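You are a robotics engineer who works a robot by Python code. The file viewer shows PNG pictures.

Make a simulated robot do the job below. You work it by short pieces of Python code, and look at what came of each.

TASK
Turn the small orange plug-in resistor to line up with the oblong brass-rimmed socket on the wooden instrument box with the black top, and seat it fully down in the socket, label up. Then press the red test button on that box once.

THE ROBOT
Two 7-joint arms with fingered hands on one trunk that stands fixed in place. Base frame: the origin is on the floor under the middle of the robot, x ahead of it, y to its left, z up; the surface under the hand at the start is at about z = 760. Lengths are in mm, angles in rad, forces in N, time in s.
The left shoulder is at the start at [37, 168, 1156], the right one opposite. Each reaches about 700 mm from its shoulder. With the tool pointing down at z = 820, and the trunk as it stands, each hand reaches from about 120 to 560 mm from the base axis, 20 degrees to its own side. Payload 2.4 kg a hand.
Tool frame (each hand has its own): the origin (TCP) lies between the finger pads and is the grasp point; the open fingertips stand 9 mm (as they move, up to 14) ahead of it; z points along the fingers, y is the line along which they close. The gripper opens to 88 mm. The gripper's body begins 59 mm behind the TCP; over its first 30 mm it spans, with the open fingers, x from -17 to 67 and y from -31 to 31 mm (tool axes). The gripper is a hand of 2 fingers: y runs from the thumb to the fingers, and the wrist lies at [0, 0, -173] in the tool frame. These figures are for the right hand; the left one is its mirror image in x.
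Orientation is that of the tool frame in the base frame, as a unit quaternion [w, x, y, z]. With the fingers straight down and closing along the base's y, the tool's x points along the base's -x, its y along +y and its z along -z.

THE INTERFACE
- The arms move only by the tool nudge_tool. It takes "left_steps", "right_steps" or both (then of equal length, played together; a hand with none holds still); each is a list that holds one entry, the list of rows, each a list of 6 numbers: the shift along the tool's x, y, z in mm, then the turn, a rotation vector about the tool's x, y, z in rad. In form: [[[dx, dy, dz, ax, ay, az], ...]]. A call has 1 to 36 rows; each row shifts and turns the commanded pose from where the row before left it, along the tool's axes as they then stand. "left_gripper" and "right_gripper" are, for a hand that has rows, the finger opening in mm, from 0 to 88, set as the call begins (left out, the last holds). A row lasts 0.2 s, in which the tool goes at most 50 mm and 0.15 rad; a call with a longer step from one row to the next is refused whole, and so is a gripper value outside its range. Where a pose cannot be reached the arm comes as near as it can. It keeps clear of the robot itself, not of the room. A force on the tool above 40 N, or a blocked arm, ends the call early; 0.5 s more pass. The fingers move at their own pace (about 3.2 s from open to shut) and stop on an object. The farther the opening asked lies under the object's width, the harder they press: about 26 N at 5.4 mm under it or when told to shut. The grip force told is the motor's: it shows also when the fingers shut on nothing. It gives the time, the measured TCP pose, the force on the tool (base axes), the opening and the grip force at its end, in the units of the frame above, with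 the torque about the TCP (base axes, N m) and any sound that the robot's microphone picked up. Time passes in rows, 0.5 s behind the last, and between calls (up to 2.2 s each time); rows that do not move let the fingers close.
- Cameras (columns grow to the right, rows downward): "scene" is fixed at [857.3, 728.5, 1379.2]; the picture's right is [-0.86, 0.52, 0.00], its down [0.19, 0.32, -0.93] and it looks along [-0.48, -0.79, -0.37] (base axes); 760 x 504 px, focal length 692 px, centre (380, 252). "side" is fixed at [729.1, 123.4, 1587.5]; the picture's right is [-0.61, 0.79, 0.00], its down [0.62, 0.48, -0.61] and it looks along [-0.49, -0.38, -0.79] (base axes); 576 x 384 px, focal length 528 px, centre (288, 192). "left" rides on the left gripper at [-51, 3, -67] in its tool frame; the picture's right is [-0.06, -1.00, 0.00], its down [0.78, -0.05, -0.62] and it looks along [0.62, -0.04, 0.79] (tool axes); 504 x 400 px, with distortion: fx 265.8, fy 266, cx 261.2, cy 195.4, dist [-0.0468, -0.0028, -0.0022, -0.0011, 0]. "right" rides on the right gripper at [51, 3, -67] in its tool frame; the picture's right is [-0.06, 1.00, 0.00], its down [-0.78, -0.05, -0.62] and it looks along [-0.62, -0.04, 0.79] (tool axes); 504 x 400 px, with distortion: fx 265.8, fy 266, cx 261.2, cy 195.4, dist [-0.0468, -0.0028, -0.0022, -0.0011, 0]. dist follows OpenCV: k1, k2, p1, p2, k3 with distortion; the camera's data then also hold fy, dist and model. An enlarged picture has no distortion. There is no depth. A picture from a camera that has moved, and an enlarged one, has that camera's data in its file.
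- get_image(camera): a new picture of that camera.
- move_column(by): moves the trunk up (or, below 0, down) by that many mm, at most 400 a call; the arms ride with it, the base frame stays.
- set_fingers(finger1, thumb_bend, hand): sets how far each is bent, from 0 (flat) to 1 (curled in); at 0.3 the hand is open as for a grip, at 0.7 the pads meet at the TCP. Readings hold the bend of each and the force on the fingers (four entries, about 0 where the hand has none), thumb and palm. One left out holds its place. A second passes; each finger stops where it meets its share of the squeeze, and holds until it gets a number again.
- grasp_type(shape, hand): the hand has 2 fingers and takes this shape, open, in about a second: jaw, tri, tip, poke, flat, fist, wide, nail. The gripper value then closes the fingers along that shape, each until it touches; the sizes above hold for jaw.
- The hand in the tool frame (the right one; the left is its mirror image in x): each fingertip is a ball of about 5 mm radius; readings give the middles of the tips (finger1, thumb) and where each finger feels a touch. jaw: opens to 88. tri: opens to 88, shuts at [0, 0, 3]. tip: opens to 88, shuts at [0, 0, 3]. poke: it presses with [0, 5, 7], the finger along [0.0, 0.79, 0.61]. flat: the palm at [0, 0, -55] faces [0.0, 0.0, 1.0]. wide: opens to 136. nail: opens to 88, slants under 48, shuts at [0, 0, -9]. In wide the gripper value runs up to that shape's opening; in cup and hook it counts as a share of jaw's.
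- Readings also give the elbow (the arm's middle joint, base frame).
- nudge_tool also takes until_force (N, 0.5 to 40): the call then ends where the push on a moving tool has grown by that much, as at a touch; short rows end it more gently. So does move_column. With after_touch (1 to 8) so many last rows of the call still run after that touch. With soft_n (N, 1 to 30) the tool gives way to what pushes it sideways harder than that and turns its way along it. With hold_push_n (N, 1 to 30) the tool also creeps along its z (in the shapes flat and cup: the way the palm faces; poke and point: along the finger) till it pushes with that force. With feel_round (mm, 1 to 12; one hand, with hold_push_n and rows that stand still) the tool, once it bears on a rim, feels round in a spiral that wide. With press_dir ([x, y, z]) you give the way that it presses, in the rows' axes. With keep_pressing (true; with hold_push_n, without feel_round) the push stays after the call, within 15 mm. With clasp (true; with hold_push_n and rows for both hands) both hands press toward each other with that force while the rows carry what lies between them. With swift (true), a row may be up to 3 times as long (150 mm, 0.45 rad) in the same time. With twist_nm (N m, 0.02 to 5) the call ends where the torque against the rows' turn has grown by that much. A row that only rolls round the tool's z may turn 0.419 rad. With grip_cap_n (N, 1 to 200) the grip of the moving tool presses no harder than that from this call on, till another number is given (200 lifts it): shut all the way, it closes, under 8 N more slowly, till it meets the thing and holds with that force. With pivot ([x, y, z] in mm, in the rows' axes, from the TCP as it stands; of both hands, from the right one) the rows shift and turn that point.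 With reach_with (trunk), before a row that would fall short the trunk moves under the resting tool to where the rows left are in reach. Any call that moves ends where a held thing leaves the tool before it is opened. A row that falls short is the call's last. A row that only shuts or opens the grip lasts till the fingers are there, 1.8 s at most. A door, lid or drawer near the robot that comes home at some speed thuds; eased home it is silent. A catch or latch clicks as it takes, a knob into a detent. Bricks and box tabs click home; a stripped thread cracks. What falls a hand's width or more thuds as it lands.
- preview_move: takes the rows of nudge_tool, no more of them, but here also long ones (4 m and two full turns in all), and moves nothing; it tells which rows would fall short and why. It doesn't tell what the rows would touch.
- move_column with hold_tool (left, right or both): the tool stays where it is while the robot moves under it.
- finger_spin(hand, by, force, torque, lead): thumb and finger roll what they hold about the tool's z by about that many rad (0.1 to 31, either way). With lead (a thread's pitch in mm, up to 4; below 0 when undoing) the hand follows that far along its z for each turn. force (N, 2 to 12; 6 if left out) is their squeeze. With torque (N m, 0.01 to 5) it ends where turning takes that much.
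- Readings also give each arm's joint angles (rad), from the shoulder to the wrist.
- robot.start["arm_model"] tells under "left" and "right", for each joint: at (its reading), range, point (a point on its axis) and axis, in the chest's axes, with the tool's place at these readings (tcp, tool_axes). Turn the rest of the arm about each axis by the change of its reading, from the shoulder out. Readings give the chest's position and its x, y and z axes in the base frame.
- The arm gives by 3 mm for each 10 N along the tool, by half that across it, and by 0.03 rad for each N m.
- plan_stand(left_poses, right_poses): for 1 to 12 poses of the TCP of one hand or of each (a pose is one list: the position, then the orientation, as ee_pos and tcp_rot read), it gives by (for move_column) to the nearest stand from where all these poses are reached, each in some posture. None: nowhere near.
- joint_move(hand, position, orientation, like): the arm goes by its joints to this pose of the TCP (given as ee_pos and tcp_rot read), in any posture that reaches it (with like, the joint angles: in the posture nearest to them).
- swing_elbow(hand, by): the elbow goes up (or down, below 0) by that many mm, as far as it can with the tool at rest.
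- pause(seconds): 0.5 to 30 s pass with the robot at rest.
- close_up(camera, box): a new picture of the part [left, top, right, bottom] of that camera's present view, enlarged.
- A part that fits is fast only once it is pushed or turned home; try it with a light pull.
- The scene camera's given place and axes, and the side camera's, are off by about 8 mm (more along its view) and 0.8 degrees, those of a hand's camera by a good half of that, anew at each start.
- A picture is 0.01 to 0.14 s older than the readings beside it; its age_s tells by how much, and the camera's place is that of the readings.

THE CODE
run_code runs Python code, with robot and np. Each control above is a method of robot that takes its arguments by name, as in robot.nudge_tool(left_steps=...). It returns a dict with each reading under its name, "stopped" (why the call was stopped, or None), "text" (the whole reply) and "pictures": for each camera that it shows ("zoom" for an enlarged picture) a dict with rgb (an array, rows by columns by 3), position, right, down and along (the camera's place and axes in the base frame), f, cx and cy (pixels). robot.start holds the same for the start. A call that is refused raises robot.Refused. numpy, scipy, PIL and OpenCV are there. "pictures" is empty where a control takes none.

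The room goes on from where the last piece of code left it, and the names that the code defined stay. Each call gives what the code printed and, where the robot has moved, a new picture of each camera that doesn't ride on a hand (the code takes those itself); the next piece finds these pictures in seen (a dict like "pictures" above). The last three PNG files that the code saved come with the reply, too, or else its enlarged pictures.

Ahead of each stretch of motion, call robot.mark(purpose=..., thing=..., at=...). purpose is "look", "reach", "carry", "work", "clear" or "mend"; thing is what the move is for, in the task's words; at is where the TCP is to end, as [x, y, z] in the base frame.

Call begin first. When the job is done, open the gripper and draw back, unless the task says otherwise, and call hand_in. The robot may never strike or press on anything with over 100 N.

Request:
begin()

```text
The code runs in /workdir/runs/start0.
clock: 0.0
left_ee_pos: [354.2, -55.4, 1221.7]
left_tcp_rot: [-0.001, 0.001, 1.0, 0.001]
left_force: [0.3, -0.1, 0.6]
left_moment: [0.0, -0.05, 0.03]
left_opening: 87.7
left_gripper_force: 0.0
left_shape: jaw
left_bend: [0.3, 0.3]
left_finger forces: [0.0, 0.0, 0.0, 0.0, 0.1, 0.0]
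left_fingertips: [[-0.2, 49.0, 2.9], [0.1, -50.5, 2.1]]
left_joint angles: [2.091, 0.063, -1.251, 1.262, -1.211, 2.011, -0.216]
left_elbow: [276.8, 156.2, 1281.8]
right_ee_pos: [229.3, -338.2, 1091.6]
right_tcp_rot: [-0.001, 0.0, 1.0, 0.0]
right_force: [-0.3, 0.5, -0.5]
right_moment: [0.01, 0.0, 0.02]
right_opening: 88.0
right_gripper_force: 0.1
right_shape: jaw
right_bend: [0.3, 0.3]
right_finger forces: [0.0, 0.0, 0.0, 0.0, 0.1, 0.1]
right_fingertips: [[-0.2, 48.7, 4.0], [0.0, -48.6, 3.4]]
right_joint angles: [0.613, 2.176, -0.422, 2.244, 2.093, -1.407, -1.229]
right_elbow: [-12.6, -395.3, 1289.2]
trunk travel left (down, up): [-386.0, 464.0]
chest position: [21.0, -1.1, 1157.3]
chest axes: [[0.9974, 0.0005, -0.0721], [-0.0004, 1.0, 0.0016], [0.0721, -0.0016, 0.9974]]
at 0 s; pictures: scene, side
```

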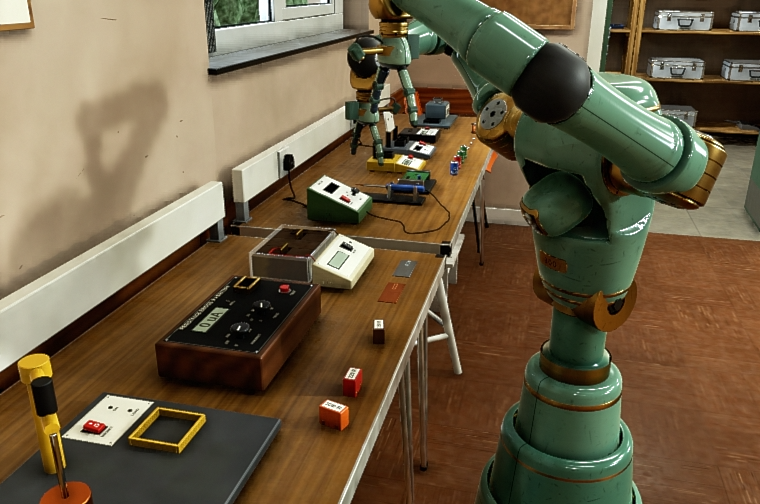

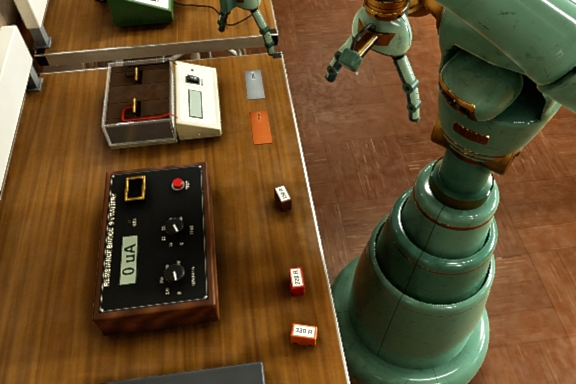

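```python
from PIL import Image
import os, json
print(robot.start.keys())
print(robot.start['arm_model'])
for k,p in robot.start['pictures'].items():
    print(k,{a:(b if a!='rgb' else b.shape) for a,b in p.items()})
Z={}
def cu(name,cam,box):
    r=robot.close_up(camera=cam,box=box)
    p=r['pictures']['zoom']; Z[name]=p
    print(name,{a:(b if a!='rgb' else b.shape) for a,b in p.items()})
    Image.fromarray(p['rgb']).save(name+'.png')
    return p
cu('sc_res','scene',[300,355,380,440])
cu('sd_res','side',[275,305,335,365])
cu('sd_box','side',[105,155,205,225])
```

```text
dict_keys(['stopped', 'text', 'clock', 'left_ee_pos', 'left_tcp_rot', 'left_force', 'left_moment', 'left_opening', 'left_gripper_force', 'left_shape', 'left_bend', 'left_finger forces', 'left_fingertips', 'left_joint angles', 'left_elbow', 'right_ee_pos', 'right_tcp_rot', 'right_force', 'right_moment', 'right_opening', 'right_gripper_force', 'right_shape', 'right_bend', 'right_finger forces', 'right_fingertips', 'right_joint angles', 'right_elbow', 'trunk travel left (down, up)', 'chest position', 'chest axes', 'pictures', 'arm_model'])
{'left': {'at': [2.0909, 0.06336, -1.25175, 1.26222, -1.21039, 2.00992, -0.21677], 'range': [[-1.15192, 2.96706], [-0.40143, 2.56563], [-2.56563, 2.56563], [0.03491, 2.51327], [-2.86234, 2.86234], [-2.00713, 2.00713], [-3.00197, 3.00197]], 'point': [[17.0, 105.6, 0.1], [17.0, 169.7, 0.0], [87.2, 174.9, 40.4], [248.0, 161.0, 143.0], [284.5, 100.1, 188.6], [312.2, -49.8, 263.4], [316.2, -49.9, 208.5]], 'axis': [[-0.0001, -1.0, 0.0016], [-0.4992, 0.0015, 0.8665], [-0.8648, -0.0641, -0.4981], [0.4912, -0.3144, -0.8123], [-0.163, 0.8829, -0.4403], [0.9739, 0.2154, 0.0714], [-0.0736, 0.0022, 0.9973]], 'slides': [False, False, False, False, False, False, False], 'tcp': [324.9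, -50.2, 90.8], 'tool_axes': [[-0.9973, -0.0004, -0.0736], [-0.0002, 1.0, -0.0022], [0.0736, -0.0022, -0.9973]]}, 'right': {'at': [0.61191, 2.17573, -0.4222, 2.24537, 2.09335, -1.40691, -1.22889], 'range': [[-1.15192, 2.96706], [-0.40143, 2.56563], [-2.56563, 2.56563], [0.03491, 2.51327], [-2.86234, 2.86234], [-2.00713, 2.00713], [-3.00197, 3.00197]], 'point': [[17.0, -101.9, 0.4], [17.0, -165.9, 0.5], [-9.6, -232.6, 38.3], [-45.9, -394.6, 133.4], [38.2, -389.7, 140.1], [197.5, -333.4, 124.0], [201.6, -333.6, 69.1]], 'axis': [[-0.0001, -1.0, 0.0016], [-0.8171, -0.0008, -0.5766], [-0.328, -0.8218, 0.466], [-0.0977, 0.5201, 0.8485], [0.9387, 0.3314, -0.0951], [0.3353, -0.9417, 0.0276], [0.0738, -0.003, -0.9973]], 'slides': [False, False, False, False, False, False, False], 'tcp': [210.3, -334.0, -48.7], 'tool_axes': [[-0.9973, -0.0012, -0.0738], [-0.001, 1.0, -0.003], [0.0738, -0.003, -0.9973]]}}
scene {'position': array([ 857.3,  728.5, 1379.2]), 'right': array([-0.8551,  0.5184,  0.    ]), 'down': array([ 0.1918,  0.3164, -0.929 ]), 'along': array([-0.4816, -0.7944, -0.37  ]), 'f': 692.4, 'cx': 380.0, 'cy': 252.0, 'age_s': 0.059, 'rgb': (504, 760, 3)}
right {'position': array([ 177.9, -333.8, 1158.7]), 'right': array([ 6.070e-02,  9.982e-01, -6.000e-04]), 'down': array([ 0.7838, -0.0473,  0.6193]), 'along': array([ 0.6181, -0.038 , -0.7852]), 'f': 265.8, 'cx': 261.2, 'cy': 195.4, 'fy': 266.0, 'dist': array([-0.0468, -0.0028, -0.0022, -0.0011,  0.    ]), 'model': 'radial', 'age_s': 0.046, 'rgb': (400, 504, 3)}
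left {'position': array([ 405.1,  -49.6, 1289.4]), 'right': array([ 0.0631, -0.998 , -0.001 ]), 'down': array([-0.7836, -0.0502,  0.6192]), 'along': array([-0.618 , -0.0384, -0.7852]), 'f': 265.8, 'cx': 261.2, 'cy': 195.4, 'fy': 266.0, 'dist': array([-0.0468, -0.0028, -0.0022, -0.0011,  0.    ]), 'model': 'radial', 'age_s': 0.028, 'rgb': (400, 504, 3)}
side {'position': array([ 729.1,  123.4, 1587.5]), 'right': array([-0.6109,  0.7917,  0.    ]), 'down': array([ 0.625 ,  0.4823, -0.6139]), 'along': array([-0.486 , -0.375 , -0.7894]), 'f': 527.5, 'cx': 288.0, 'cy': 192.0, 'age_s': 0.112, 'rgb': (384, 576, 3)}
sc_res {'position': array([ 857.3,  728.5, 1379.2]), 'right': array([-0.8551,  0.5184,  0.    ]), 'down': array([ 0.1918,  0.3164, -0.929 ]), 'along': array([-0.4816, -0.7944, -0.37  ]), 'f': 4105.3, 'cx': 617.2, 'cy': -610.7, 'age_s': 0.059, 'rgb': (504, 760, 3)}
sd_res {'position': array([ 729.1,  123.4, 1587.5]), 'right': array([-0.6109,  0.7917,  0.    ]), 'down': array([ 0.625 ,  0.4823, -0.6139]), 'along': array([-0.486 , -0.375 , -0.7894]), 'f': 3376.1, 'cx': 179.2, 'cy': -723.2, 'age_s': 0.112, 'rgb': (384, 576, 3)}
sd_box {'position': array([ 729.1,  123.4, 1587.5]), 'right': array([-0.6109,  0.7917,  0.    ]), 'down': array([ 0.625 ,  0.4823, -0.6139]), 'along': array([-0.486 , -0.375 , -0.7894]), 'f': 2893.8, 'cx': 1017.6, 'cy': 203.0, 'age_s': 0.112, 'rgb': (384, 576, 3)}
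at 0 s; pictures: sc_res.png, sd_res.png, sd_box.png
```

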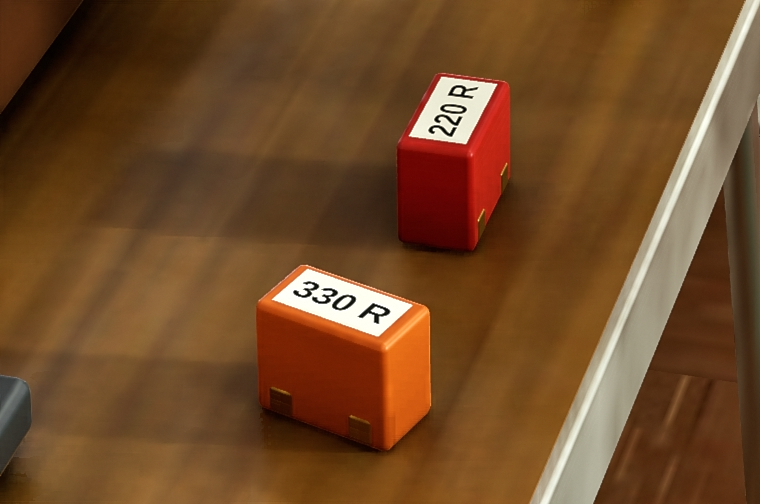

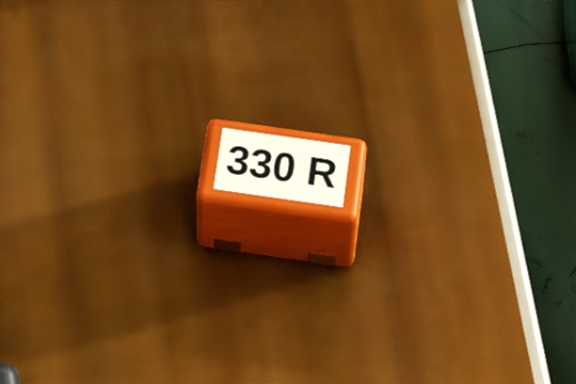

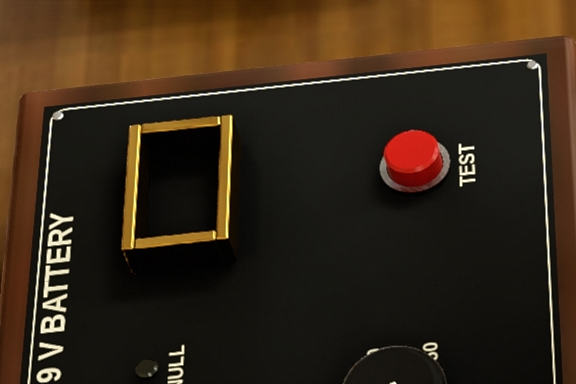

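```python
cu('sc_box','scene',[200,250,326,334])
cu('sd_sock','side',[95,158,191,222])
cu('sc_all','scene',[140,250,400,440])
```

```text
sc_box {'position': array([ 857.3,  728.5, 1379.2]), 'right': array([-0.8551,  0.5184,  0.    ]), 'down': array([ 0.1918,  0.3164, -0.929 ]), 'along': array([-0.4816, -0.7944, -0.37  ]), 'f': 4154.2, 'cx': 1082.0, 'cy': 12.0, 'age_s': 0.059, 'rgb': (504, 760, 3)}
sd_sock {'position': array([ 729.1,  123.4, 1587.5]), 'right': array([-0.6109,  0.7917,  0.    ]), 'down': array([ 0.625 ,  0.4823, -0.6139]), 'along': array([-0.486 , -0.375 , -0.7894]), 'f': 3165.1, 'cx': 1158.0, 'cy': 204.0, 'age_s': 0.112, 'rgb': (384, 576, 3)}
sc_all {'position': array([ 857.3,  728.5, 1379.2]), 'right': array([-0.8551,  0.5184,  0.    ]), 'down': array([ 0.1918,  0.3164, -0.929 ]), 'along': array([-0.4816, -0.7944, -0.37  ]), 'f': 1836.6, 'cx': 671.8, 'cy': 5.3, 'age_s': 0.059, 'rgb': (504, 760, 3)}
at 0 s; pictures: sc_box.png, sd_sock.png, sc_all.png
```

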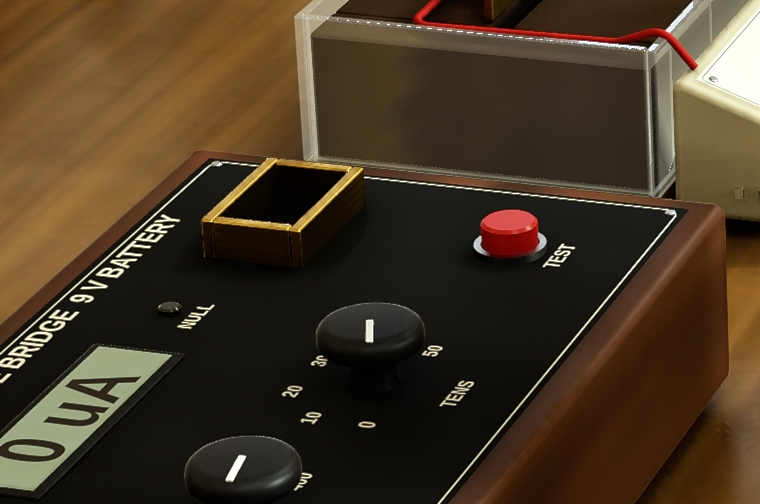

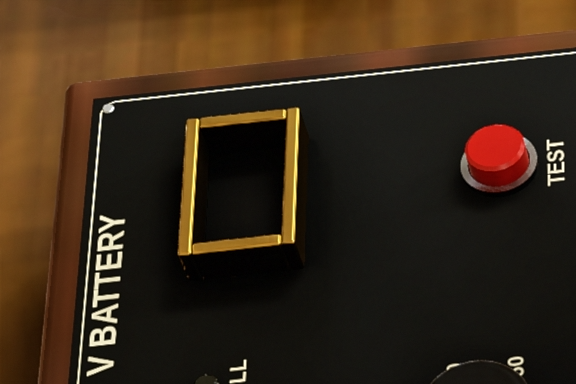

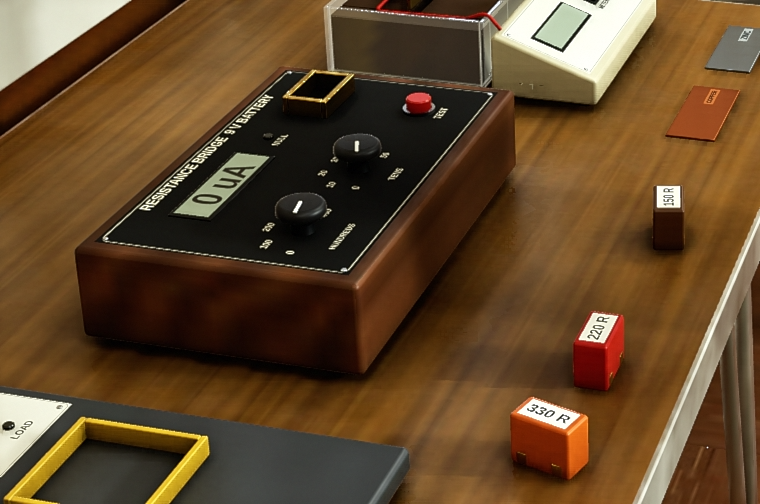

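```python
for c in ['left','right']:
    p=robot.get_image(camera=c)['pictures'][c]; Z[c+'0']=p
    Image.fromarray(p['rgb']).resize((1008,800),Image.LANCZOS).save(c+'0.png')
```

```text
at 0 s; pictures: left0.png, right0.png
```

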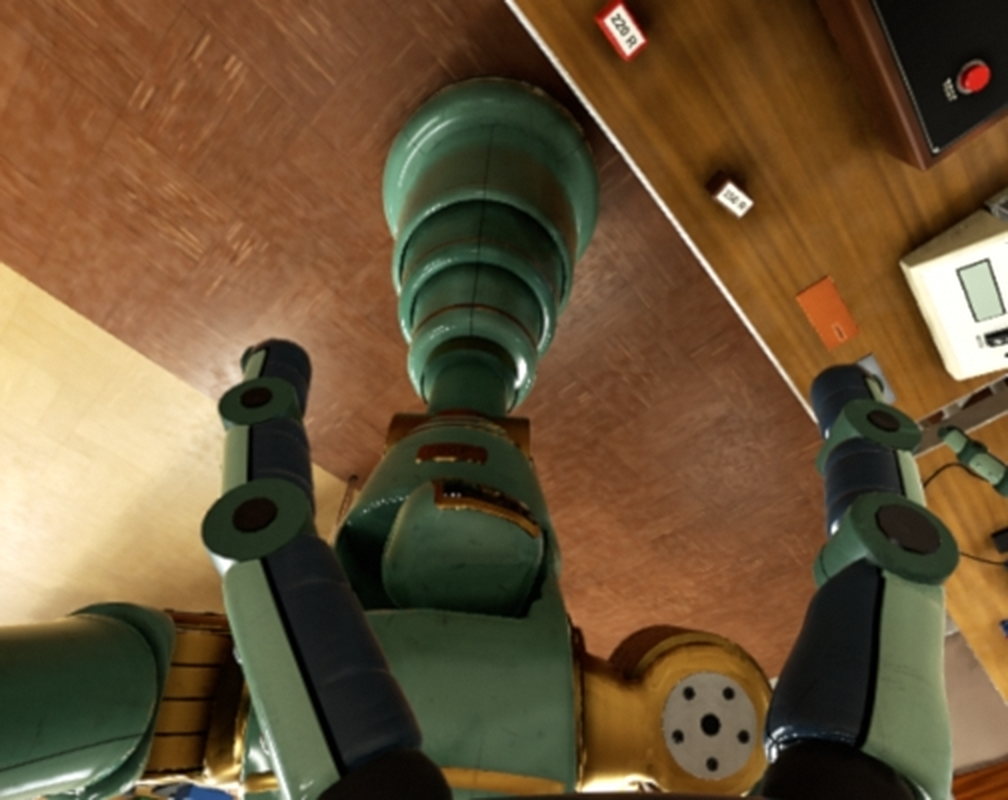

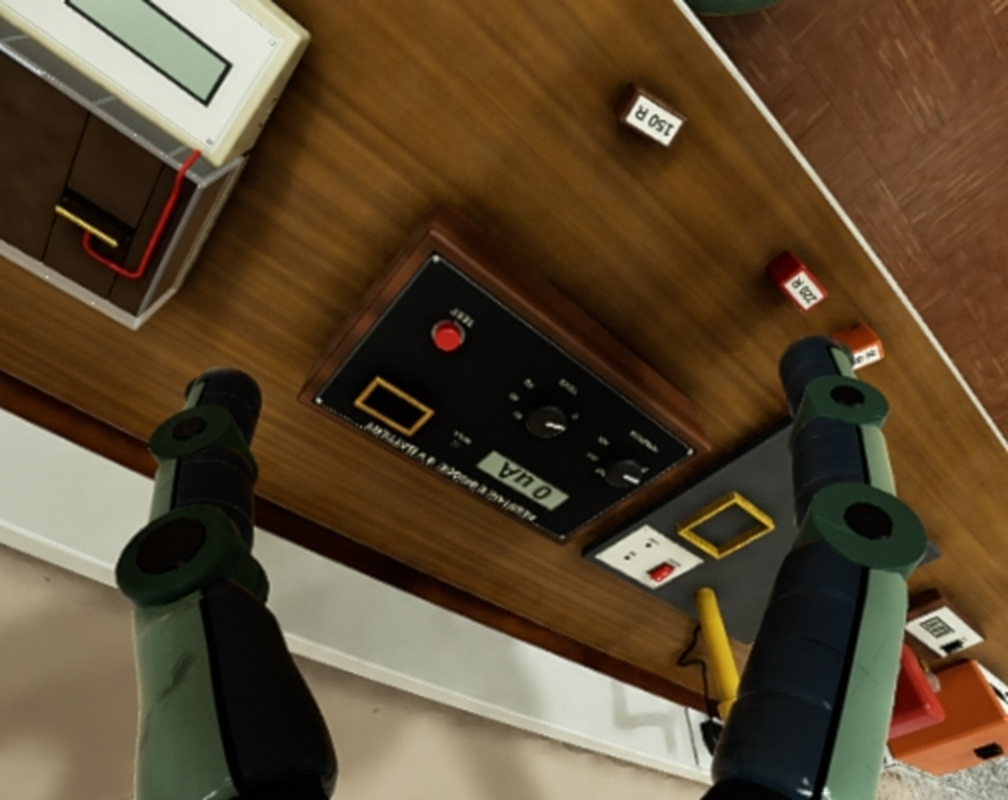

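```python
import cv2
from scipy.spatial.transform import Rotation as Rot
np.set_printoptions(precision=3,suppress=True,linewidth=150)
def ray(p,u,v):
    if 'dist' in p and p.get('dist') is not None:
        K=np.array([[p['f'],0,p['cx']],[0,p.get('fy',p['f']),p['cy']],[0,0,1]])
        x,y=cv2.undistortPoints(np.array([[[u,v]]],float),K,np.array(p['dist'],float))[0,0]
    else:
        x=(u-p['cx'])/p['f']; y=(v-p['cy'])/p.get('fy',p['f'])
    d=np.array(p['right'])*x+np.array(p['down'])*y+np.array(p['along'])
    return np.array(p['position'],float),d/np.linalg.norm(d)
def tri(*obs):
    A=np.zeros((3,3));b=np.zeros(3);rs=[]
    for p,u,v in obs:
        o,d=ray(p,u,v);M=np.eye(3)-np.outer(d,d);A+=M;b+=M@o;rs.append((o,M))
    X=np.linalg.solve(A,b)
    return X,[round(float(np.linalg.norm(M@(X-o))),1) for o,M in rs]
def onz(p,u,v,z):
    o,d=ray(p,u,v);return o+d*(z-o[2])/d[2]
def proj(p,X):
    v=np.array(X,float)-p['position'];x=v@p['right'];y=v@p['down'];z=v@p['along']
    x/=z;y/=z
    if 'dist' in p and p.get('dist') is not None:
        k1,k2,p1,p2,k3=p['dist'];r2=x*x+y*y;s=1+k1*r2+k2*r2*r2+k3*r2**3
        x,y=x*s+2*p1*x*y+p2*(r2+2*x*x),y*s+p1*(r2+2*y*y)+2*p2*x*y
    return np.array([p['cx']+p['f']*x,p['cy']+p.get('fy',p['f'])*y])
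# label corners
sc=[(308,268),(412,305),(378,337),(273,299)]
sd=[(222,128),(351,145),(344,207),(214,189)]
L=[]
for a,b in zip(sc,sd):
    X,e=tri((Z['sc_res'],*a),(Z['sd_res'],*b));L.append(X);print(X,e)
L=np.array(L);print(L.mean(0),np.linalg.norm(L-np.roll(L,1,0),axis=1))
# socket outer top corners
sc=[(266,158),(364,168),(302,229),(201,219)]
sd=[(186,119),(299,108),(295,241),(177,254)]
S=[]
for a,b in zip(sc,sd):
    X,e=tri((Z['sc_box'],*a),(Z['sd_sock'],*b));S.append(X);print(X,e)
S=np.array(S);print(S.mean(0),np.linalg.norm(S-np.roll(S,1,0),axis=1))
print(tri((Z['sc_box'],510,220),(Z['sd_sock'],495,146)))
cu('r_box','right',[150,140,250,230])
cu('r_res','right',[365,115,465,200])
cu('l_res','left',[280,0,400,120])
```

```text
[447.528 -88.075 773.152] [8.2, 8.2]
[431.779 -59.445 773.295] [8.7, 8.7]
[446.16  -51.141 773.53 ] [8.6, 8.6]
[461.843 -79.76  773.444] [8.2, 8.2]
[446.827 -69.605 773.355] [16.557 32.676 16.608 32.634]
[ 422.544 -505.042  818.571] [6.8, 6.8]
[ 397.793 -480.003  818.811] [6.7, 6.7]
[ 435.139 -440.748  820.534] [6.4, 6.4]
[ 460.036 -465.886  819.953] [6.3, 6.3]
[ 428.878 -472.92   819.467] [54.228 35.208 54.21  35.385]
(array([ 370.419, -421.903,  816.353]), [7.1, 7.1])
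r_box {'position': array([ 177.9, -333.8, 1158.7]), 'right': array([ 0.061,  0.998, -0.001]), 'down': array([ 0.784, -0.047,  0.619]), 'along': array([ 0.618, -0.038, -0.785]), 'f': 1158.2, 'cx': 520.8, 'cy': 242.7, 'age_s': 0.046, 'rgb': (396, 504, 3)}
r_res {'position': array([ 177.9, -333.8, 1158.7]), 'right': array([ 0.061,  0.998, -0.001]), 'down': array([ 0.784, -0.047,  0.619]), 'along': array([ 0.618, -0.038, -0.785]), 'f': 1194.8, 'cx': -459.2, 'cy': 372.6, 'age_s': 0.046, 'rgb': (396, 504, 3)}
l_res {'position': array([ 405.1,  -49.6, 1289.4]), 'right': array([ 0.063, -0.998, -0.001]), 'down': array([-0.784, -0.05 ,  0.619]), 'along': array([-0.618, -0.038, -0.785]), 'f': 824.1, 'cx': -2.3, 'cy': 629.7, 'age_s': 0.028, 'rgb': (396, 504, 3)}
at 0 s; pictures: r_box.png, r_res.png, l_res.png
```

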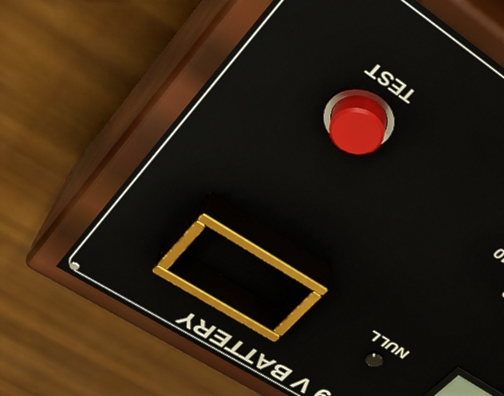

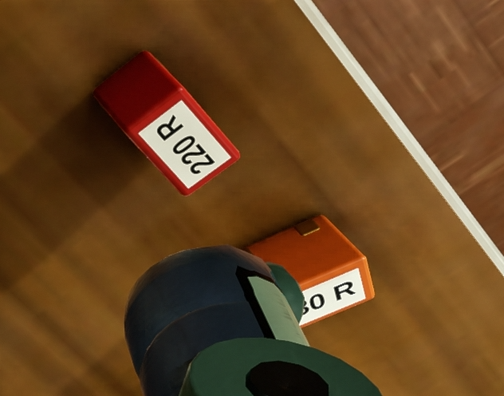

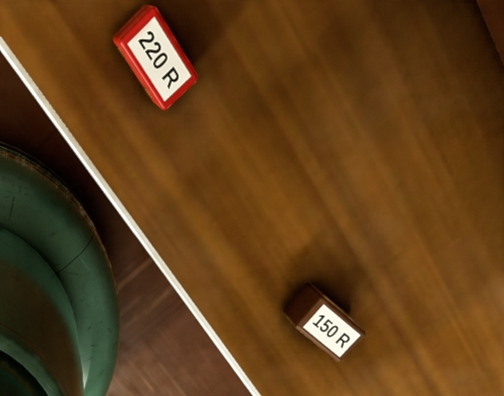

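```python
def cuq(name,cam,c,w,h=None):
    W,H={'scene':(760,504),'side':(576,384),'left':(504,400),'right':(504,400)}[cam]
    h=h or w*H/W
    l=min(max(c[0]-w/2,0),W-w);t=min(max(c[1]-h/2,0),H-h)
    r=robot.close_up(camera=cam,box=[int(round(l)),int(round(t)),int(round(l+w)),int(round(t+h))])
    p=r['pictures']['zoom'];p['cam']=cam;Z[name]=p;return p
def sheet(names,fn,cols=2,scale=1):
    ims=[Image.fromarray(Z[n]['rgb']) if isinstance(n,str) else Image.fromarray(n) for n in names]
    w=max(i.width for i in ims);h=max(i.height for i in ims)
    rows=(len(ims)+cols-1)//cols
    S_=Image.new('RGB',(w*cols,h*rows))
    for k,i in enumerate(ims):S_.paste(i,((k%cols)*w,(k//cols)*h))
    if scale!=1:S_=S_.resize((int(S_.width*scale),int(S_.height*scale)),Image.LANCZOS)
    S_.save(fn)
cuq('sc_150','scene',(380,315),126)
cuq('sd_150','side',(283,197),96)
cuq('sd_220','side',(297,280),96)
cuq('r_150','right',(325,60),84)
cuq('l_btn','left',(470,50),84)
cuq('sd_btn','side',(180,185),96)
sheet(['sd_150','sd_220','r_150','l_btn'],'a.png')
Image.fromarray(Z['sc_150']['rgb']).save('b.png')
Image.fromarray(Z['sd_btn']['rgb']).save('c.png')
```

```text
at 0 s; pictures: a.png, b.png, c.png
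```

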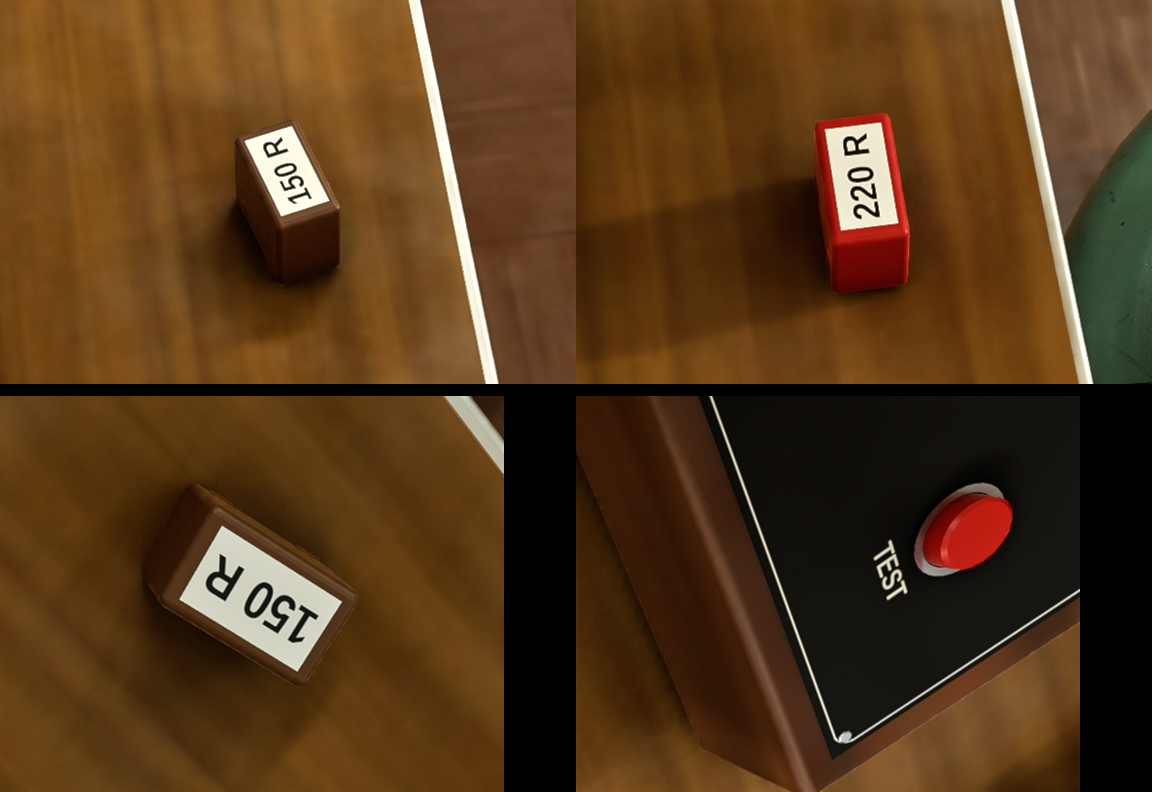

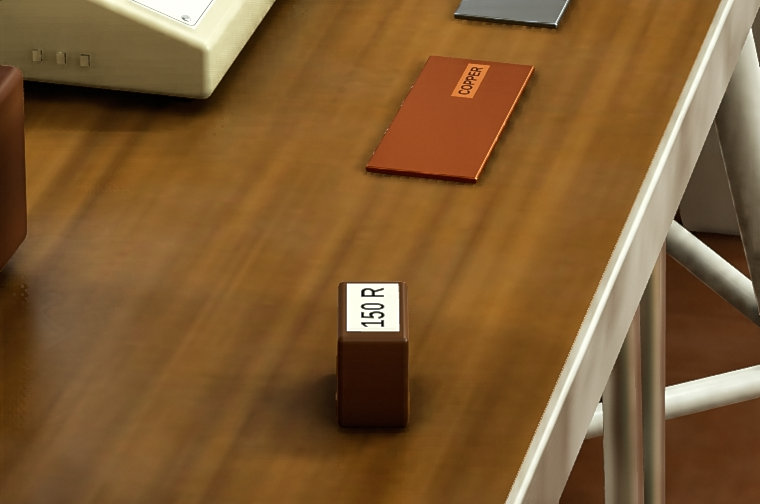

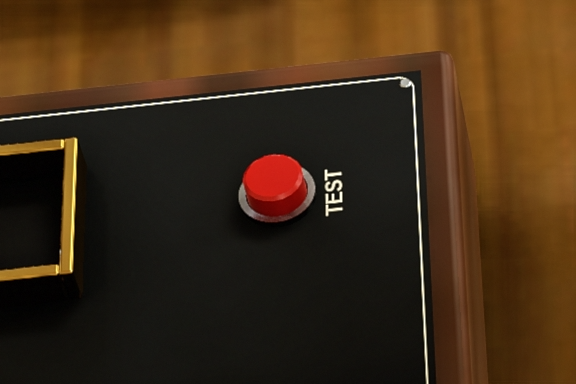

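```python
from scipy.optimize import least_squares
from scipy.ndimage import map_coordinates, gaussian_filter
def edge_line(img,a,b,w=4,sign=0,n=25,m=0.15):
    a=np.array(a,float);b=np.array(b,float);t=(b-a)/np.linalg.norm(b-a);nn=np.array([-t[1],t[0]])
    P=[]
    s=np.arange(-w,w+.01,.25)
    for f in np.linspace(m,1-m,n):
        c=a+(b-a)*f;pts=c+s[:,None]*nn
        v=map_coordinates(img,[pts[:,1],pts[:,0]],order=1);g=np.gradient(v)
        g=np.abs(g) if sign==0 else np.clip(g*sign,0,None)
        k=g.argmax();ww=np.clip(g-0.5*g[k],0,None)*(np.abs(s-s[k])<2)
        if ww.sum()>0:P.append(c+nn*(ww@s)/ww.sum())
    P=np.array(P,np.float32)
    vx,vy,x0,y0=cv2.fitLine(P,cv2.DIST_HUBER,0,.01,.01).ravel()
    return np.cross([x0,y0,1],[x0+vx,y0+vy,1]).astype(float)
def quad(p,c,w=3,ch=2):
    img=gaussian_filter(p['rgb'][:,:,ch].astype(float),.7)
    ls=[edge_line(img,c[i],c[(i+1)%4],w) for i in range(4)]
    out=[]
    for i in range(4):
        x=np.cross(ls[i-1],ls[i]);out.append(x[:2]/x[2]+0.5)
    return np.array(out)
OBS=[]  # (point, picture name, camera, u, v, sigma)
camof={'sc':'scene','sd':'side','r':'right','l':'left'}
def add(pt,n,uv,s=1.0):OBS.append((pt,n,camof[n.split('_')[0]],float(uv[0]),float(uv[1]),s))
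def addq(lbl,n,c,ref=True,s=.7):
    q=quad(Z[n],c) if ref else np.array(c)+.5
    if ref:print(lbl,n,np.abs(q-c).max().round(1))
    for i in range(4):add(f'{lbl}{i}',n,q[i],s)
addq('a','sd_150',[(281,215),(245,141),(291,125),(329,200)])
addq('a','sc_150',[(347,331),(347,283),(398,283),(399,331)])
addq('a','r_150',[(299,275),(180,202),(222,130),(341,206)])
addq('a','l_res',[(324,305),(361,334),(340,357),(302,328)])
addq('b','sd_220',[(265,230),(250,128),(305,122),(322,224)])
addq('b','sc_res',[(408,137),(442,77),(497,84),(466,144)])
addq('b','l_res',[(153,17),(191,76),(166,100),(128,43)])
addq('b','r_res',[(187,188),(138,134),(181,100),(231,156)])
addq('o','sc_res',[(308,268),(412,305),(378,337),(273,299)])
addq('o','sd_res',[(222,128),(351,145),(344,207),(214,189)])
add('o1','r_res',(358.5,268.5),1.5);add('o2','r_res',(366.5,298.5),1.5)
addq('s','sc_box',[(266,158),(364,168),(302,229),(201,219)],False,2)
addq('s','sd_sock',[(186,119),(299,108),(295,241),(177,254)],False,2)
addq('s','r_box',[(152,270),(203,214),(328,291),(277,341)],False,2)
for n,uv in [('sd_sock',(108,107)),('sc_box',(217,163)),('r_box',(76,266))]:add('w0',n,uv,1.5)
for n,uv in [('sd_btn',(405,82)),('sc_box',(670,211)),('l_btn',(269,341))]:add('w1',n,uv,1.5)
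for n,uv in [('sd_btn',(273,177)),('sc_box',(510,220)),('r_box',(357,131)),('l_btn',(403,135))]:add('btn',n,uv,2)
CN=['scene','side','left','right']
def corr(p,c):
    B=np.array([p['right'],p['down'],p['along']],float).T
    U,_,Vt=np.linalg.svd(B);B=U@Vt
    B2=B@Rot.from_rotvec(c[3:6]).as_matrix()
    q=dict(p);q['position']=np.array(p['position'])+B@c[:3];q['right'],q['down'],q['along']=B2.T
    return q
def BA(extra=None,verbose=True):
    pts=sorted({o[0] for o in OBS})
    X0=[]
    for k in pts:
        X0.append(tri(*[(Z[o[1]],o[3],o[4]) for o in OBS if o[0]==k])[0])
    sig={'scene':[5,5,8,.009,.009,.009],'side':[5,5,8,.009,.009,.009],'left':[3,3,4,.005,.005,.005],'right':[3,3,4,.005,.005,.005]}
    def unpack(x):return {c:x[6*i:6*i+6] for i,c in enumerate(CN)},{k:x[24+3*i:27+3*i] for i,k in enumerate(pts)}
    def f(x):
        C,P=unpack(x);r=[];cache={}
        for k,n,c,u,v,s in OBS:
            if n not in cache:cache[n]=corr(Z[n],C[c])
            r+=list((proj(cache[n],P[k])-[u,v])/s)
        for c in CN:r+=list(C[c]/sig[c])
        for g in (['a','b','o'],['s']):
            zs=np.array([P[f'{l}{i}'][2] for l in g for i in range(4)]);r+=list((zs-zs.mean())/.3)
        r.append((P['w0'][2]-P['w1'][2])/.3)
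        if extra:r+=list(extra(C,P))
        return np.array(r)
    s=least_squares(f,np.r_[np.zeros(24),np.ravel(X0)],x_scale='jac')
    C,P=unpack(s.x);cov=np.linalg.inv(s.jac.T@s.jac);sC,sP=unpack(np.sqrt(np.diag(cov)))
    if verbose:
        print('cost',s.cost,len(s.fun),np.abs(s.fun).max())
        for c in CN:print(c,C[c][:3],np.degrees(C[c][3:]))
        for k in pts:print(k,P[k],sP[k])
    return C,P
C,P=BA()
```

```text
a sd_150 1.5
a sc_150 1.0
a r_150 1.6
a l_res 1.2
b sd_220 1.3
b sc_res 0.7
b l_res 1.8
b r_res 1.6
o sc_res 1.7
o sd_res 1.1
cost 9.133383616259891 169 1.123396234691569
scene [ 5.027 -4.757  1.339] [ 0.434  0.023 -0.329]
side [-1.157 -0.719  2.417] [-0.463 -0.01   0.397]
left [-2.086 -1.188 -2.497] [ 0.169 -0.184  0.152]
right [-1.833 -0.723  3.021] [0.038 0.064 0.076]
a0 [ 270.608 -246.709  790.515] [2.472 2.342 3.436]
a1 [ 254.122 -274.314  790.557] [2.517 2.406 3.446]
a2 [ 240.215 -265.997  790.587] [2.534 2.392 3.447]
a3 [ 256.744 -238.434  790.525] [2.486 2.331 3.436]
b0 [ 399.28  -123.317  790.481] [2.357 2.196 3.433]
b1 [ 376.544 -146.162  790.507] [2.357 2.203 3.43 ]
b2 [ 365.008 -134.736  790.491] [2.351 2.197 3.428]
b3 [ 387.792 -111.897  790.466] [2.348 2.194 3.431]
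btn [ 379.565 -400.72   839.024] [2.539 2.762 3.312]
o0 [451.924 -80.428 790.483] [2.385 2.212 3.436]
o1 [436.388 -52.276 790.484] [2.369 2.223 3.438]
o2 [450.548 -44.521 790.455] [2.383 2.233 3.439]
o3 [466.113 -72.634 790.527] [2.401 2.22  3.434]
s0 [ 430.178 -480.06   842.571] [2.689 3.078 3.32 ]
s1 [ 406.293 -456.092  842.625] [2.641 2.967 3.315]
s2 [ 442.068 -419.619  842.764] [2.625 2.835 3.313]
s3 [ 466.267 -443.232  842.685] [2.681 2.943 3.319]
w0 [ 436.243 -513.348  829.641] [2.73  3.226 3.401]
w1 [ 322.946 -400.64   829.629] [2.595 2.745 3.4  ]
at 0 s; pictures: none, as the robot has not moved
```

```python
def bright(a,g=.45):return (255*(a/255.)**g).astype(np.uint8)
def cam(n):return corr(Z[n],C[camof[n.split('_')[0]]])
def crop(a,box,k):return np.array(Image.fromarray(a).crop(box).resize(((box[2]-box[0])*k,(box[3]-box[1])*k),Image.BICUBIC))
sheet([crop(bright(Z['sd_sock']['rgb']),(150,90,350,290),3),crop(bright(Z['sc_box']['rgb']),(180,110,380,310),3),crop(bright(Z['r_box']['rgb']),(140,170,340,370),3),crop(Z['sc_res']['rgb'],(245,255,445,455),3)],'a.png')
def rect(n,c,ang,z,half=(35,25),k=12,g=1,p=None):
    p=p or cam(n);u=np.array([np.cos(ang),np.sin(ang),0]);v=np.array([-u[1],u[0],0])
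    a=np.arange(-half[0]*k,half[0]*k)/k;b=-np.arange(-half[1]*k,half[1]*k)/k
    A,B=np.meshgrid(a,b);X=np.array([c[0],c[1],z])+A[...,None]*u+B[...,None]*v-p['position']
    zz=X@p['along'];U=p['cx']+p['f']*(X@p['right'])/zz-.5;V=p['cy']+p['f']*(X@p['down'])/zz-.5
    im=cv2.remap(bright(p['rgb'],g),U.astype(np.float32),V.astype(np.float32),cv2.INTER_CUBIC)
    for t in range(-half[0],half[0],5):
        for s in range(-half[1],half[1],5):
            cv2.circle(im,((t+half[0])*k,(s+half[1])*k),1,(0,255,255),-1)
    return im
oc=np.mean([P[f'o{i}'] for i in range(4)],0);d=P['o1']-P['o0']+P['o2']-P['o3'];oa=np.arctan2(d[1],d[0])
scn=np.mean([P[f's{i}'] for i in range(4)],0);d=P['s2']-P['s1']+P['s3']-P['s0'];sa=np.arctan2(d[1],d[0])
print(oc,np.degrees(oa),scn,np.degrees(sa))
sheet([rect('sd_res',oc,oa,oc[2],k=10),rect('sc_res',oc,oa,oc[2],k=10),rect('sd_sock',scn,sa,scn[2],k=10,g=.6),rect('r_box',scn,sa,scn[2],k=10,g=.6)],'b.png')
```

```text
[451.243 -62.465 790.487] 118.9317465838572 [ 436.202 -449.751  842.661] 45.56688346132509
at 0 s; pictures: a.png, b.png
```

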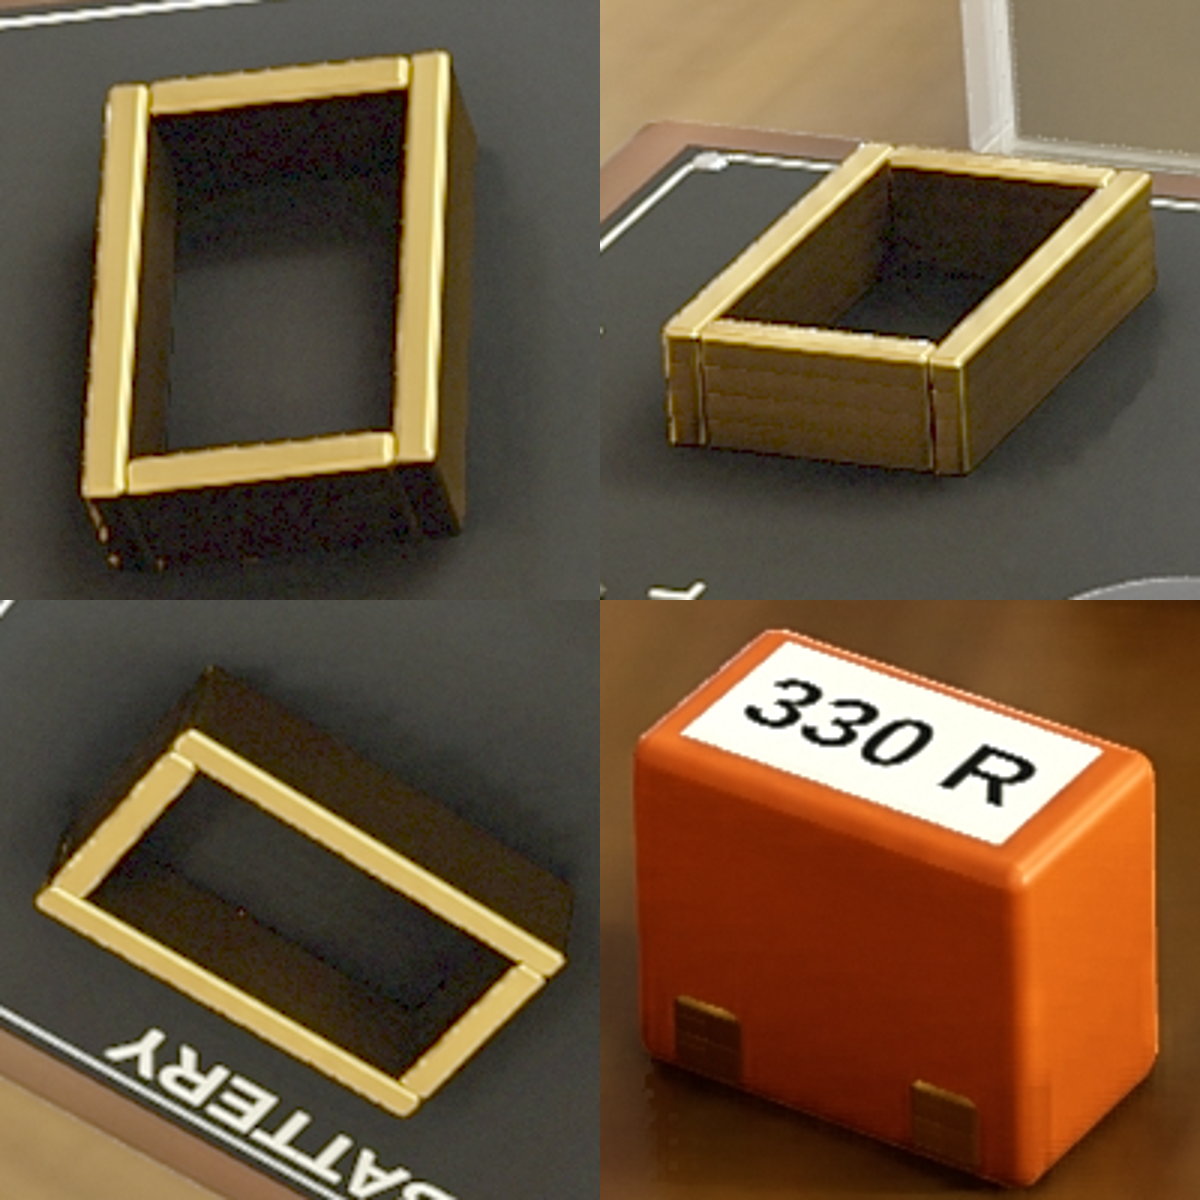

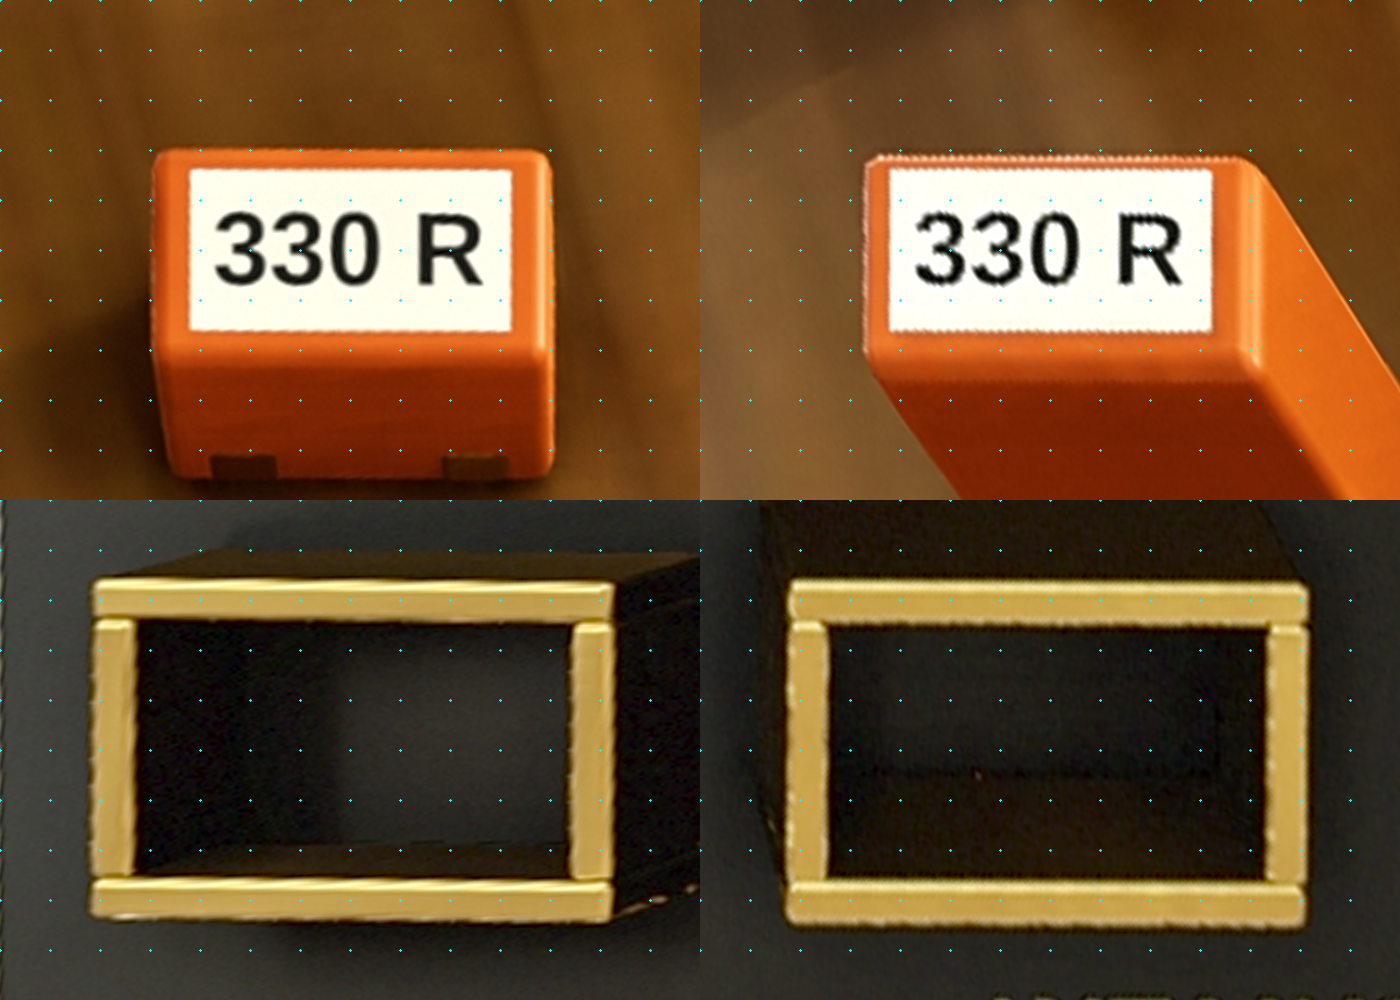

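```python
def Rq(q):return Rot.from_quat([q[1],q[2],q[3],q[0]])
def qR(R):
    q=R.as_quat();return [float(q[3]),float(q[0]),float(q[1]),float(q[2])]
def Rdown(a):
    x=np.array([np.cos(a),np.sin(a),0]);z=np.array([0,0,-1.]);return Rot.from_matrix(np.c_[x,np.cross(z,x),z])
def rows_from(p0,R0,poses):
    rows=[]
    for p,R in poses:
        rows.append([float(v) for v in np.r_[R0.inv().apply(np.array(p)-p0),(R0.inv()*R).as_rotvec()]]);p0,R0=np.array(p,float),R
    return rows
st=robot.start
cp=np.array(st['right_ee_pos'],float);cR=Rq(st['right_tcp_rot'])
Ro,Rs=Rdown(oa),Rdown(sa)
btn=P['btn']
poses=[([oc[0],oc[1],850],Ro),([oc[0],oc[1],786],Ro),([oc[0],oc[1],880],Ro),([scn[0],scn[1],895],Rs),([scn[0],scn[1],854],Rs),([scn[0],scn[1],890],Rs),([btn[0],btn[1],880],Rs),([btn[0],btn[1],843],Rs)]
print(robot.plan_stand(right_poses=[[float(v) for v in p]+qR(R) for p,R in poses])['text'])
print(robot.preview_move(right_steps=[rows_from(cp,cR,poses)])['text'])
```

```text
by: -100.0
every row is in reach
right fingertips at the last pose, as now bent (base frame): [[414.0, -433.0, 840.0], [344.0, -365.0, 841.0]]
at 0 s; pictures: scene, side
```

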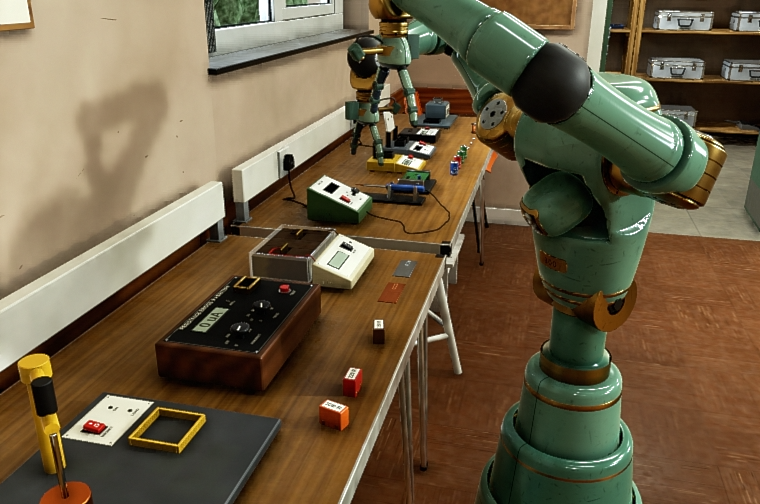

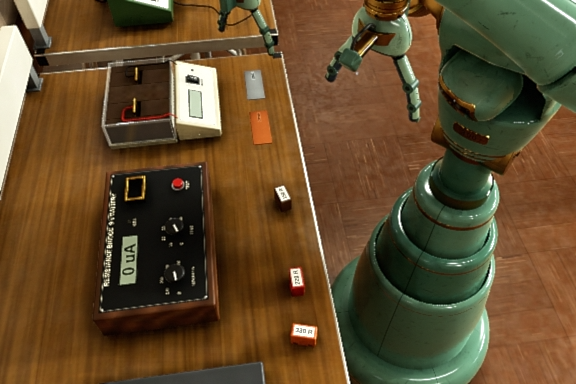

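```python
AM=st['arm_model']['right']
def fk(q,rd=st,full=False):
    T=np.eye(4);pts=[]
    for i in range(7):
        a=np.array(AM['axis'][i]);a/=np.linalg.norm(a);p=np.array(AM['point'][i])
        pts.append((T@np.r_[p,1])[:3])
        R=Rot.from_rotvec(a*(q[i]-AM['at'][i])).as_matrix();M=np.eye(4);M[:3,:3]=R;M[:3,3]=p-R@p;T=T@M
    Rc=np.array(rd['chest axes']).T;pc=np.array(rd['chest position'])
    p=pc+Rc@(T@np.r_[AM['tcp'],1])[:3];R=Rc@T[:3,:3]@np.array(AM['tool_axes']).T
    return (p,Rot.from_matrix(R),[pc+Rc@x for x in pts])
q0=np.array(st['right_joint angles']);print(fk(q0)[0],fk(q0)[2])
lo,hi=np.array(AM['range']).T
def ik(p,R,q):
    def f(x):
        a,B,_=fk(x);return np.r_[a-p,200*(B*R.inv()).as_rotvec(),1.0*(x-q)]
    s=least_squares(f,np.clip(q,lo+1e-3,hi-1e-3),bounds=(lo,hi));return s.x,np.linalg.norm(s.fun[:6])
from scipy.spatial.transform import Slerp
q=q0;pp,RR=cp,cR
for p,R in poses:
    sl=Slerp([0,1],Rot.concatenate([RR,R]))
    for t in np.linspace(0,1,9)[1:]:
        q,e=ik(pp+(np.array(p)-pp)*t,sl(t),q)
    pp,RR=np.array(p),R
    pts=fk(q)[2]
    print(pp,q,round(e,2),'elbow',pts[3],'reach',np.linalg.norm(pts[5]-pts[1]).round(1))
for e in [0.035,.2,.3,.4,.6,.8]:
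    qq=q.copy();qq[3]=e;pts=fk(qq)[2];print(e,np.linalg.norm(pts[5]-pts[1]))
for dz,dd in [(0,0),(-10,0),(0,10),(0,20)]:
    ps=poses[:4]+[([scn[0]+dd*.8,scn[1]-dd*.6,854+dz],Rs)]
    print(dz,dd,robot.preview_move(right_steps=[rows_from(cp,cR,ps)])['text'])
for p,R in poses: print(p,robot.plan_stand(right_poses=[[float(v) for v in p]+qR(R)])['text'])
```

```text
[ 227.666 -335.278 1093.492] [array([  38.025, -102.992, 1156.31 ]), array([  38.058, -166.992, 1156.308]), array([  14.227, -233.754, 1195.81 ]), array([ -15.186, -395.895, 1293.031]), array([  69.181, -391.065, 1293.822]), array([ 227.006, -334.858, 1266.665]), array([ 227.246, -335.001, 1211.612])]
[451.243 -62.465 850.   ] [-1.152  2.566  0.734  1.812  1.708 -0.681  0.574] 89.19 elbow [ 267.635 -298.833 1218.196] reach 364.5
[451.243 -62.465 786.   ] [-1.152  2.566  0.596  1.85   1.624 -0.509  0.628] 127.17 elbow [ 266.908 -301.34  1215.44 ] reach 357.3
[451.243 -62.465 880.   ] [-1.152  2.566  0.81   1.789  1.742 -0.778  0.554] 74.37 elbow [ 267.902 -297.582 1219.836] reach 368.7
[ 436.202 -449.751  895.   ] [-1.152  2.451  0.003  0.947  2.859 -0.897  0.291] 6.59 elbow [ 243.43  -339.233 1201.863] reach 488.0
[ 436.202 -449.751  854.   ] [-1.152  2.427 -0.     1.088  2.812 -0.708  0.331] 26.28 elbow [ 239.519 -344.153 1200.438] reach 473.6
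[ 436.202 -449.751  890.   ] [-1.152  2.449 -0.     0.966  2.858 -0.873  0.294] 8.73 elbow [ 243.134 -339.613 1201.755] reach 486.3
[ 379.565 -400.72   880.   ] [-0.942  2.486 -0.156  1.447  2.799 -0.594  0.415] 0.0 elbow [ 232.002 -335.324 1245.586] reach 426.5
[ 379.565 -400.72   843.   ] [-1.086  2.47  -0.089  1.376  2.81  -0.546  0.403] 0.0 elbow [ 241.415 -337.266 1216.081] reach 436.9
0.035 521.0354741050008
0.2 523.0434945751686
0.3 522.5314321220511
0.4 520.7153540975968
0.6 513.192685606788
0.8 500.551082802551
0 0 every row is in reach
right fingertips at the last pose, as now bent (base frame): [[471.0, -482.0, 851.0], [401.0, -414.0, 852.0]]
-10 0 every row is in reach
right fingertips at the last pose, as now bent (base frame): [[471.0, -482.0, 841.0], [401.0, -414.0, 842.0]]
0 10 every row is in reach
right fingertips at the last pose, as now bent (base frame): [[479.0, -488.0, 851.0], [409.0, -420.0, 852.0]]
0 20 every row is in reach
right fingertips at the last pose, as now bent (base frame): [[487.0, -494.0, 851.0], [417.0, -426.0, 852.0]]
[np.float64(451.24319683225684), np.float64(-62.464819600520286), 850] by: -100.0
[np.float64(451.24319683225684), np.float64(-62.464819600520286), 786] by: -200.0
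[np.float64(451.24319683225684), np.float64(-62.464819600520286), 880] by: -100.0
[np.float64(436.2015795932905), np.float64(-449.75081025559865), 895] by: -100.0
[np.float64(436.2015795932905), np.float64(-449.75081025559865), 854] by: -200.0
[np.float64(436.2015795932905), np.float64(-449.75081025559865), 890] by: -100.0
[np.float64(379.56537199483256), np.float64(-400.7197842433696), 880] by: -100.0
[np.float64(379.56537199483256), np.float64(-400.7197842433696), 843] by: -100.0
at 0 s; pictures: scene, side
```

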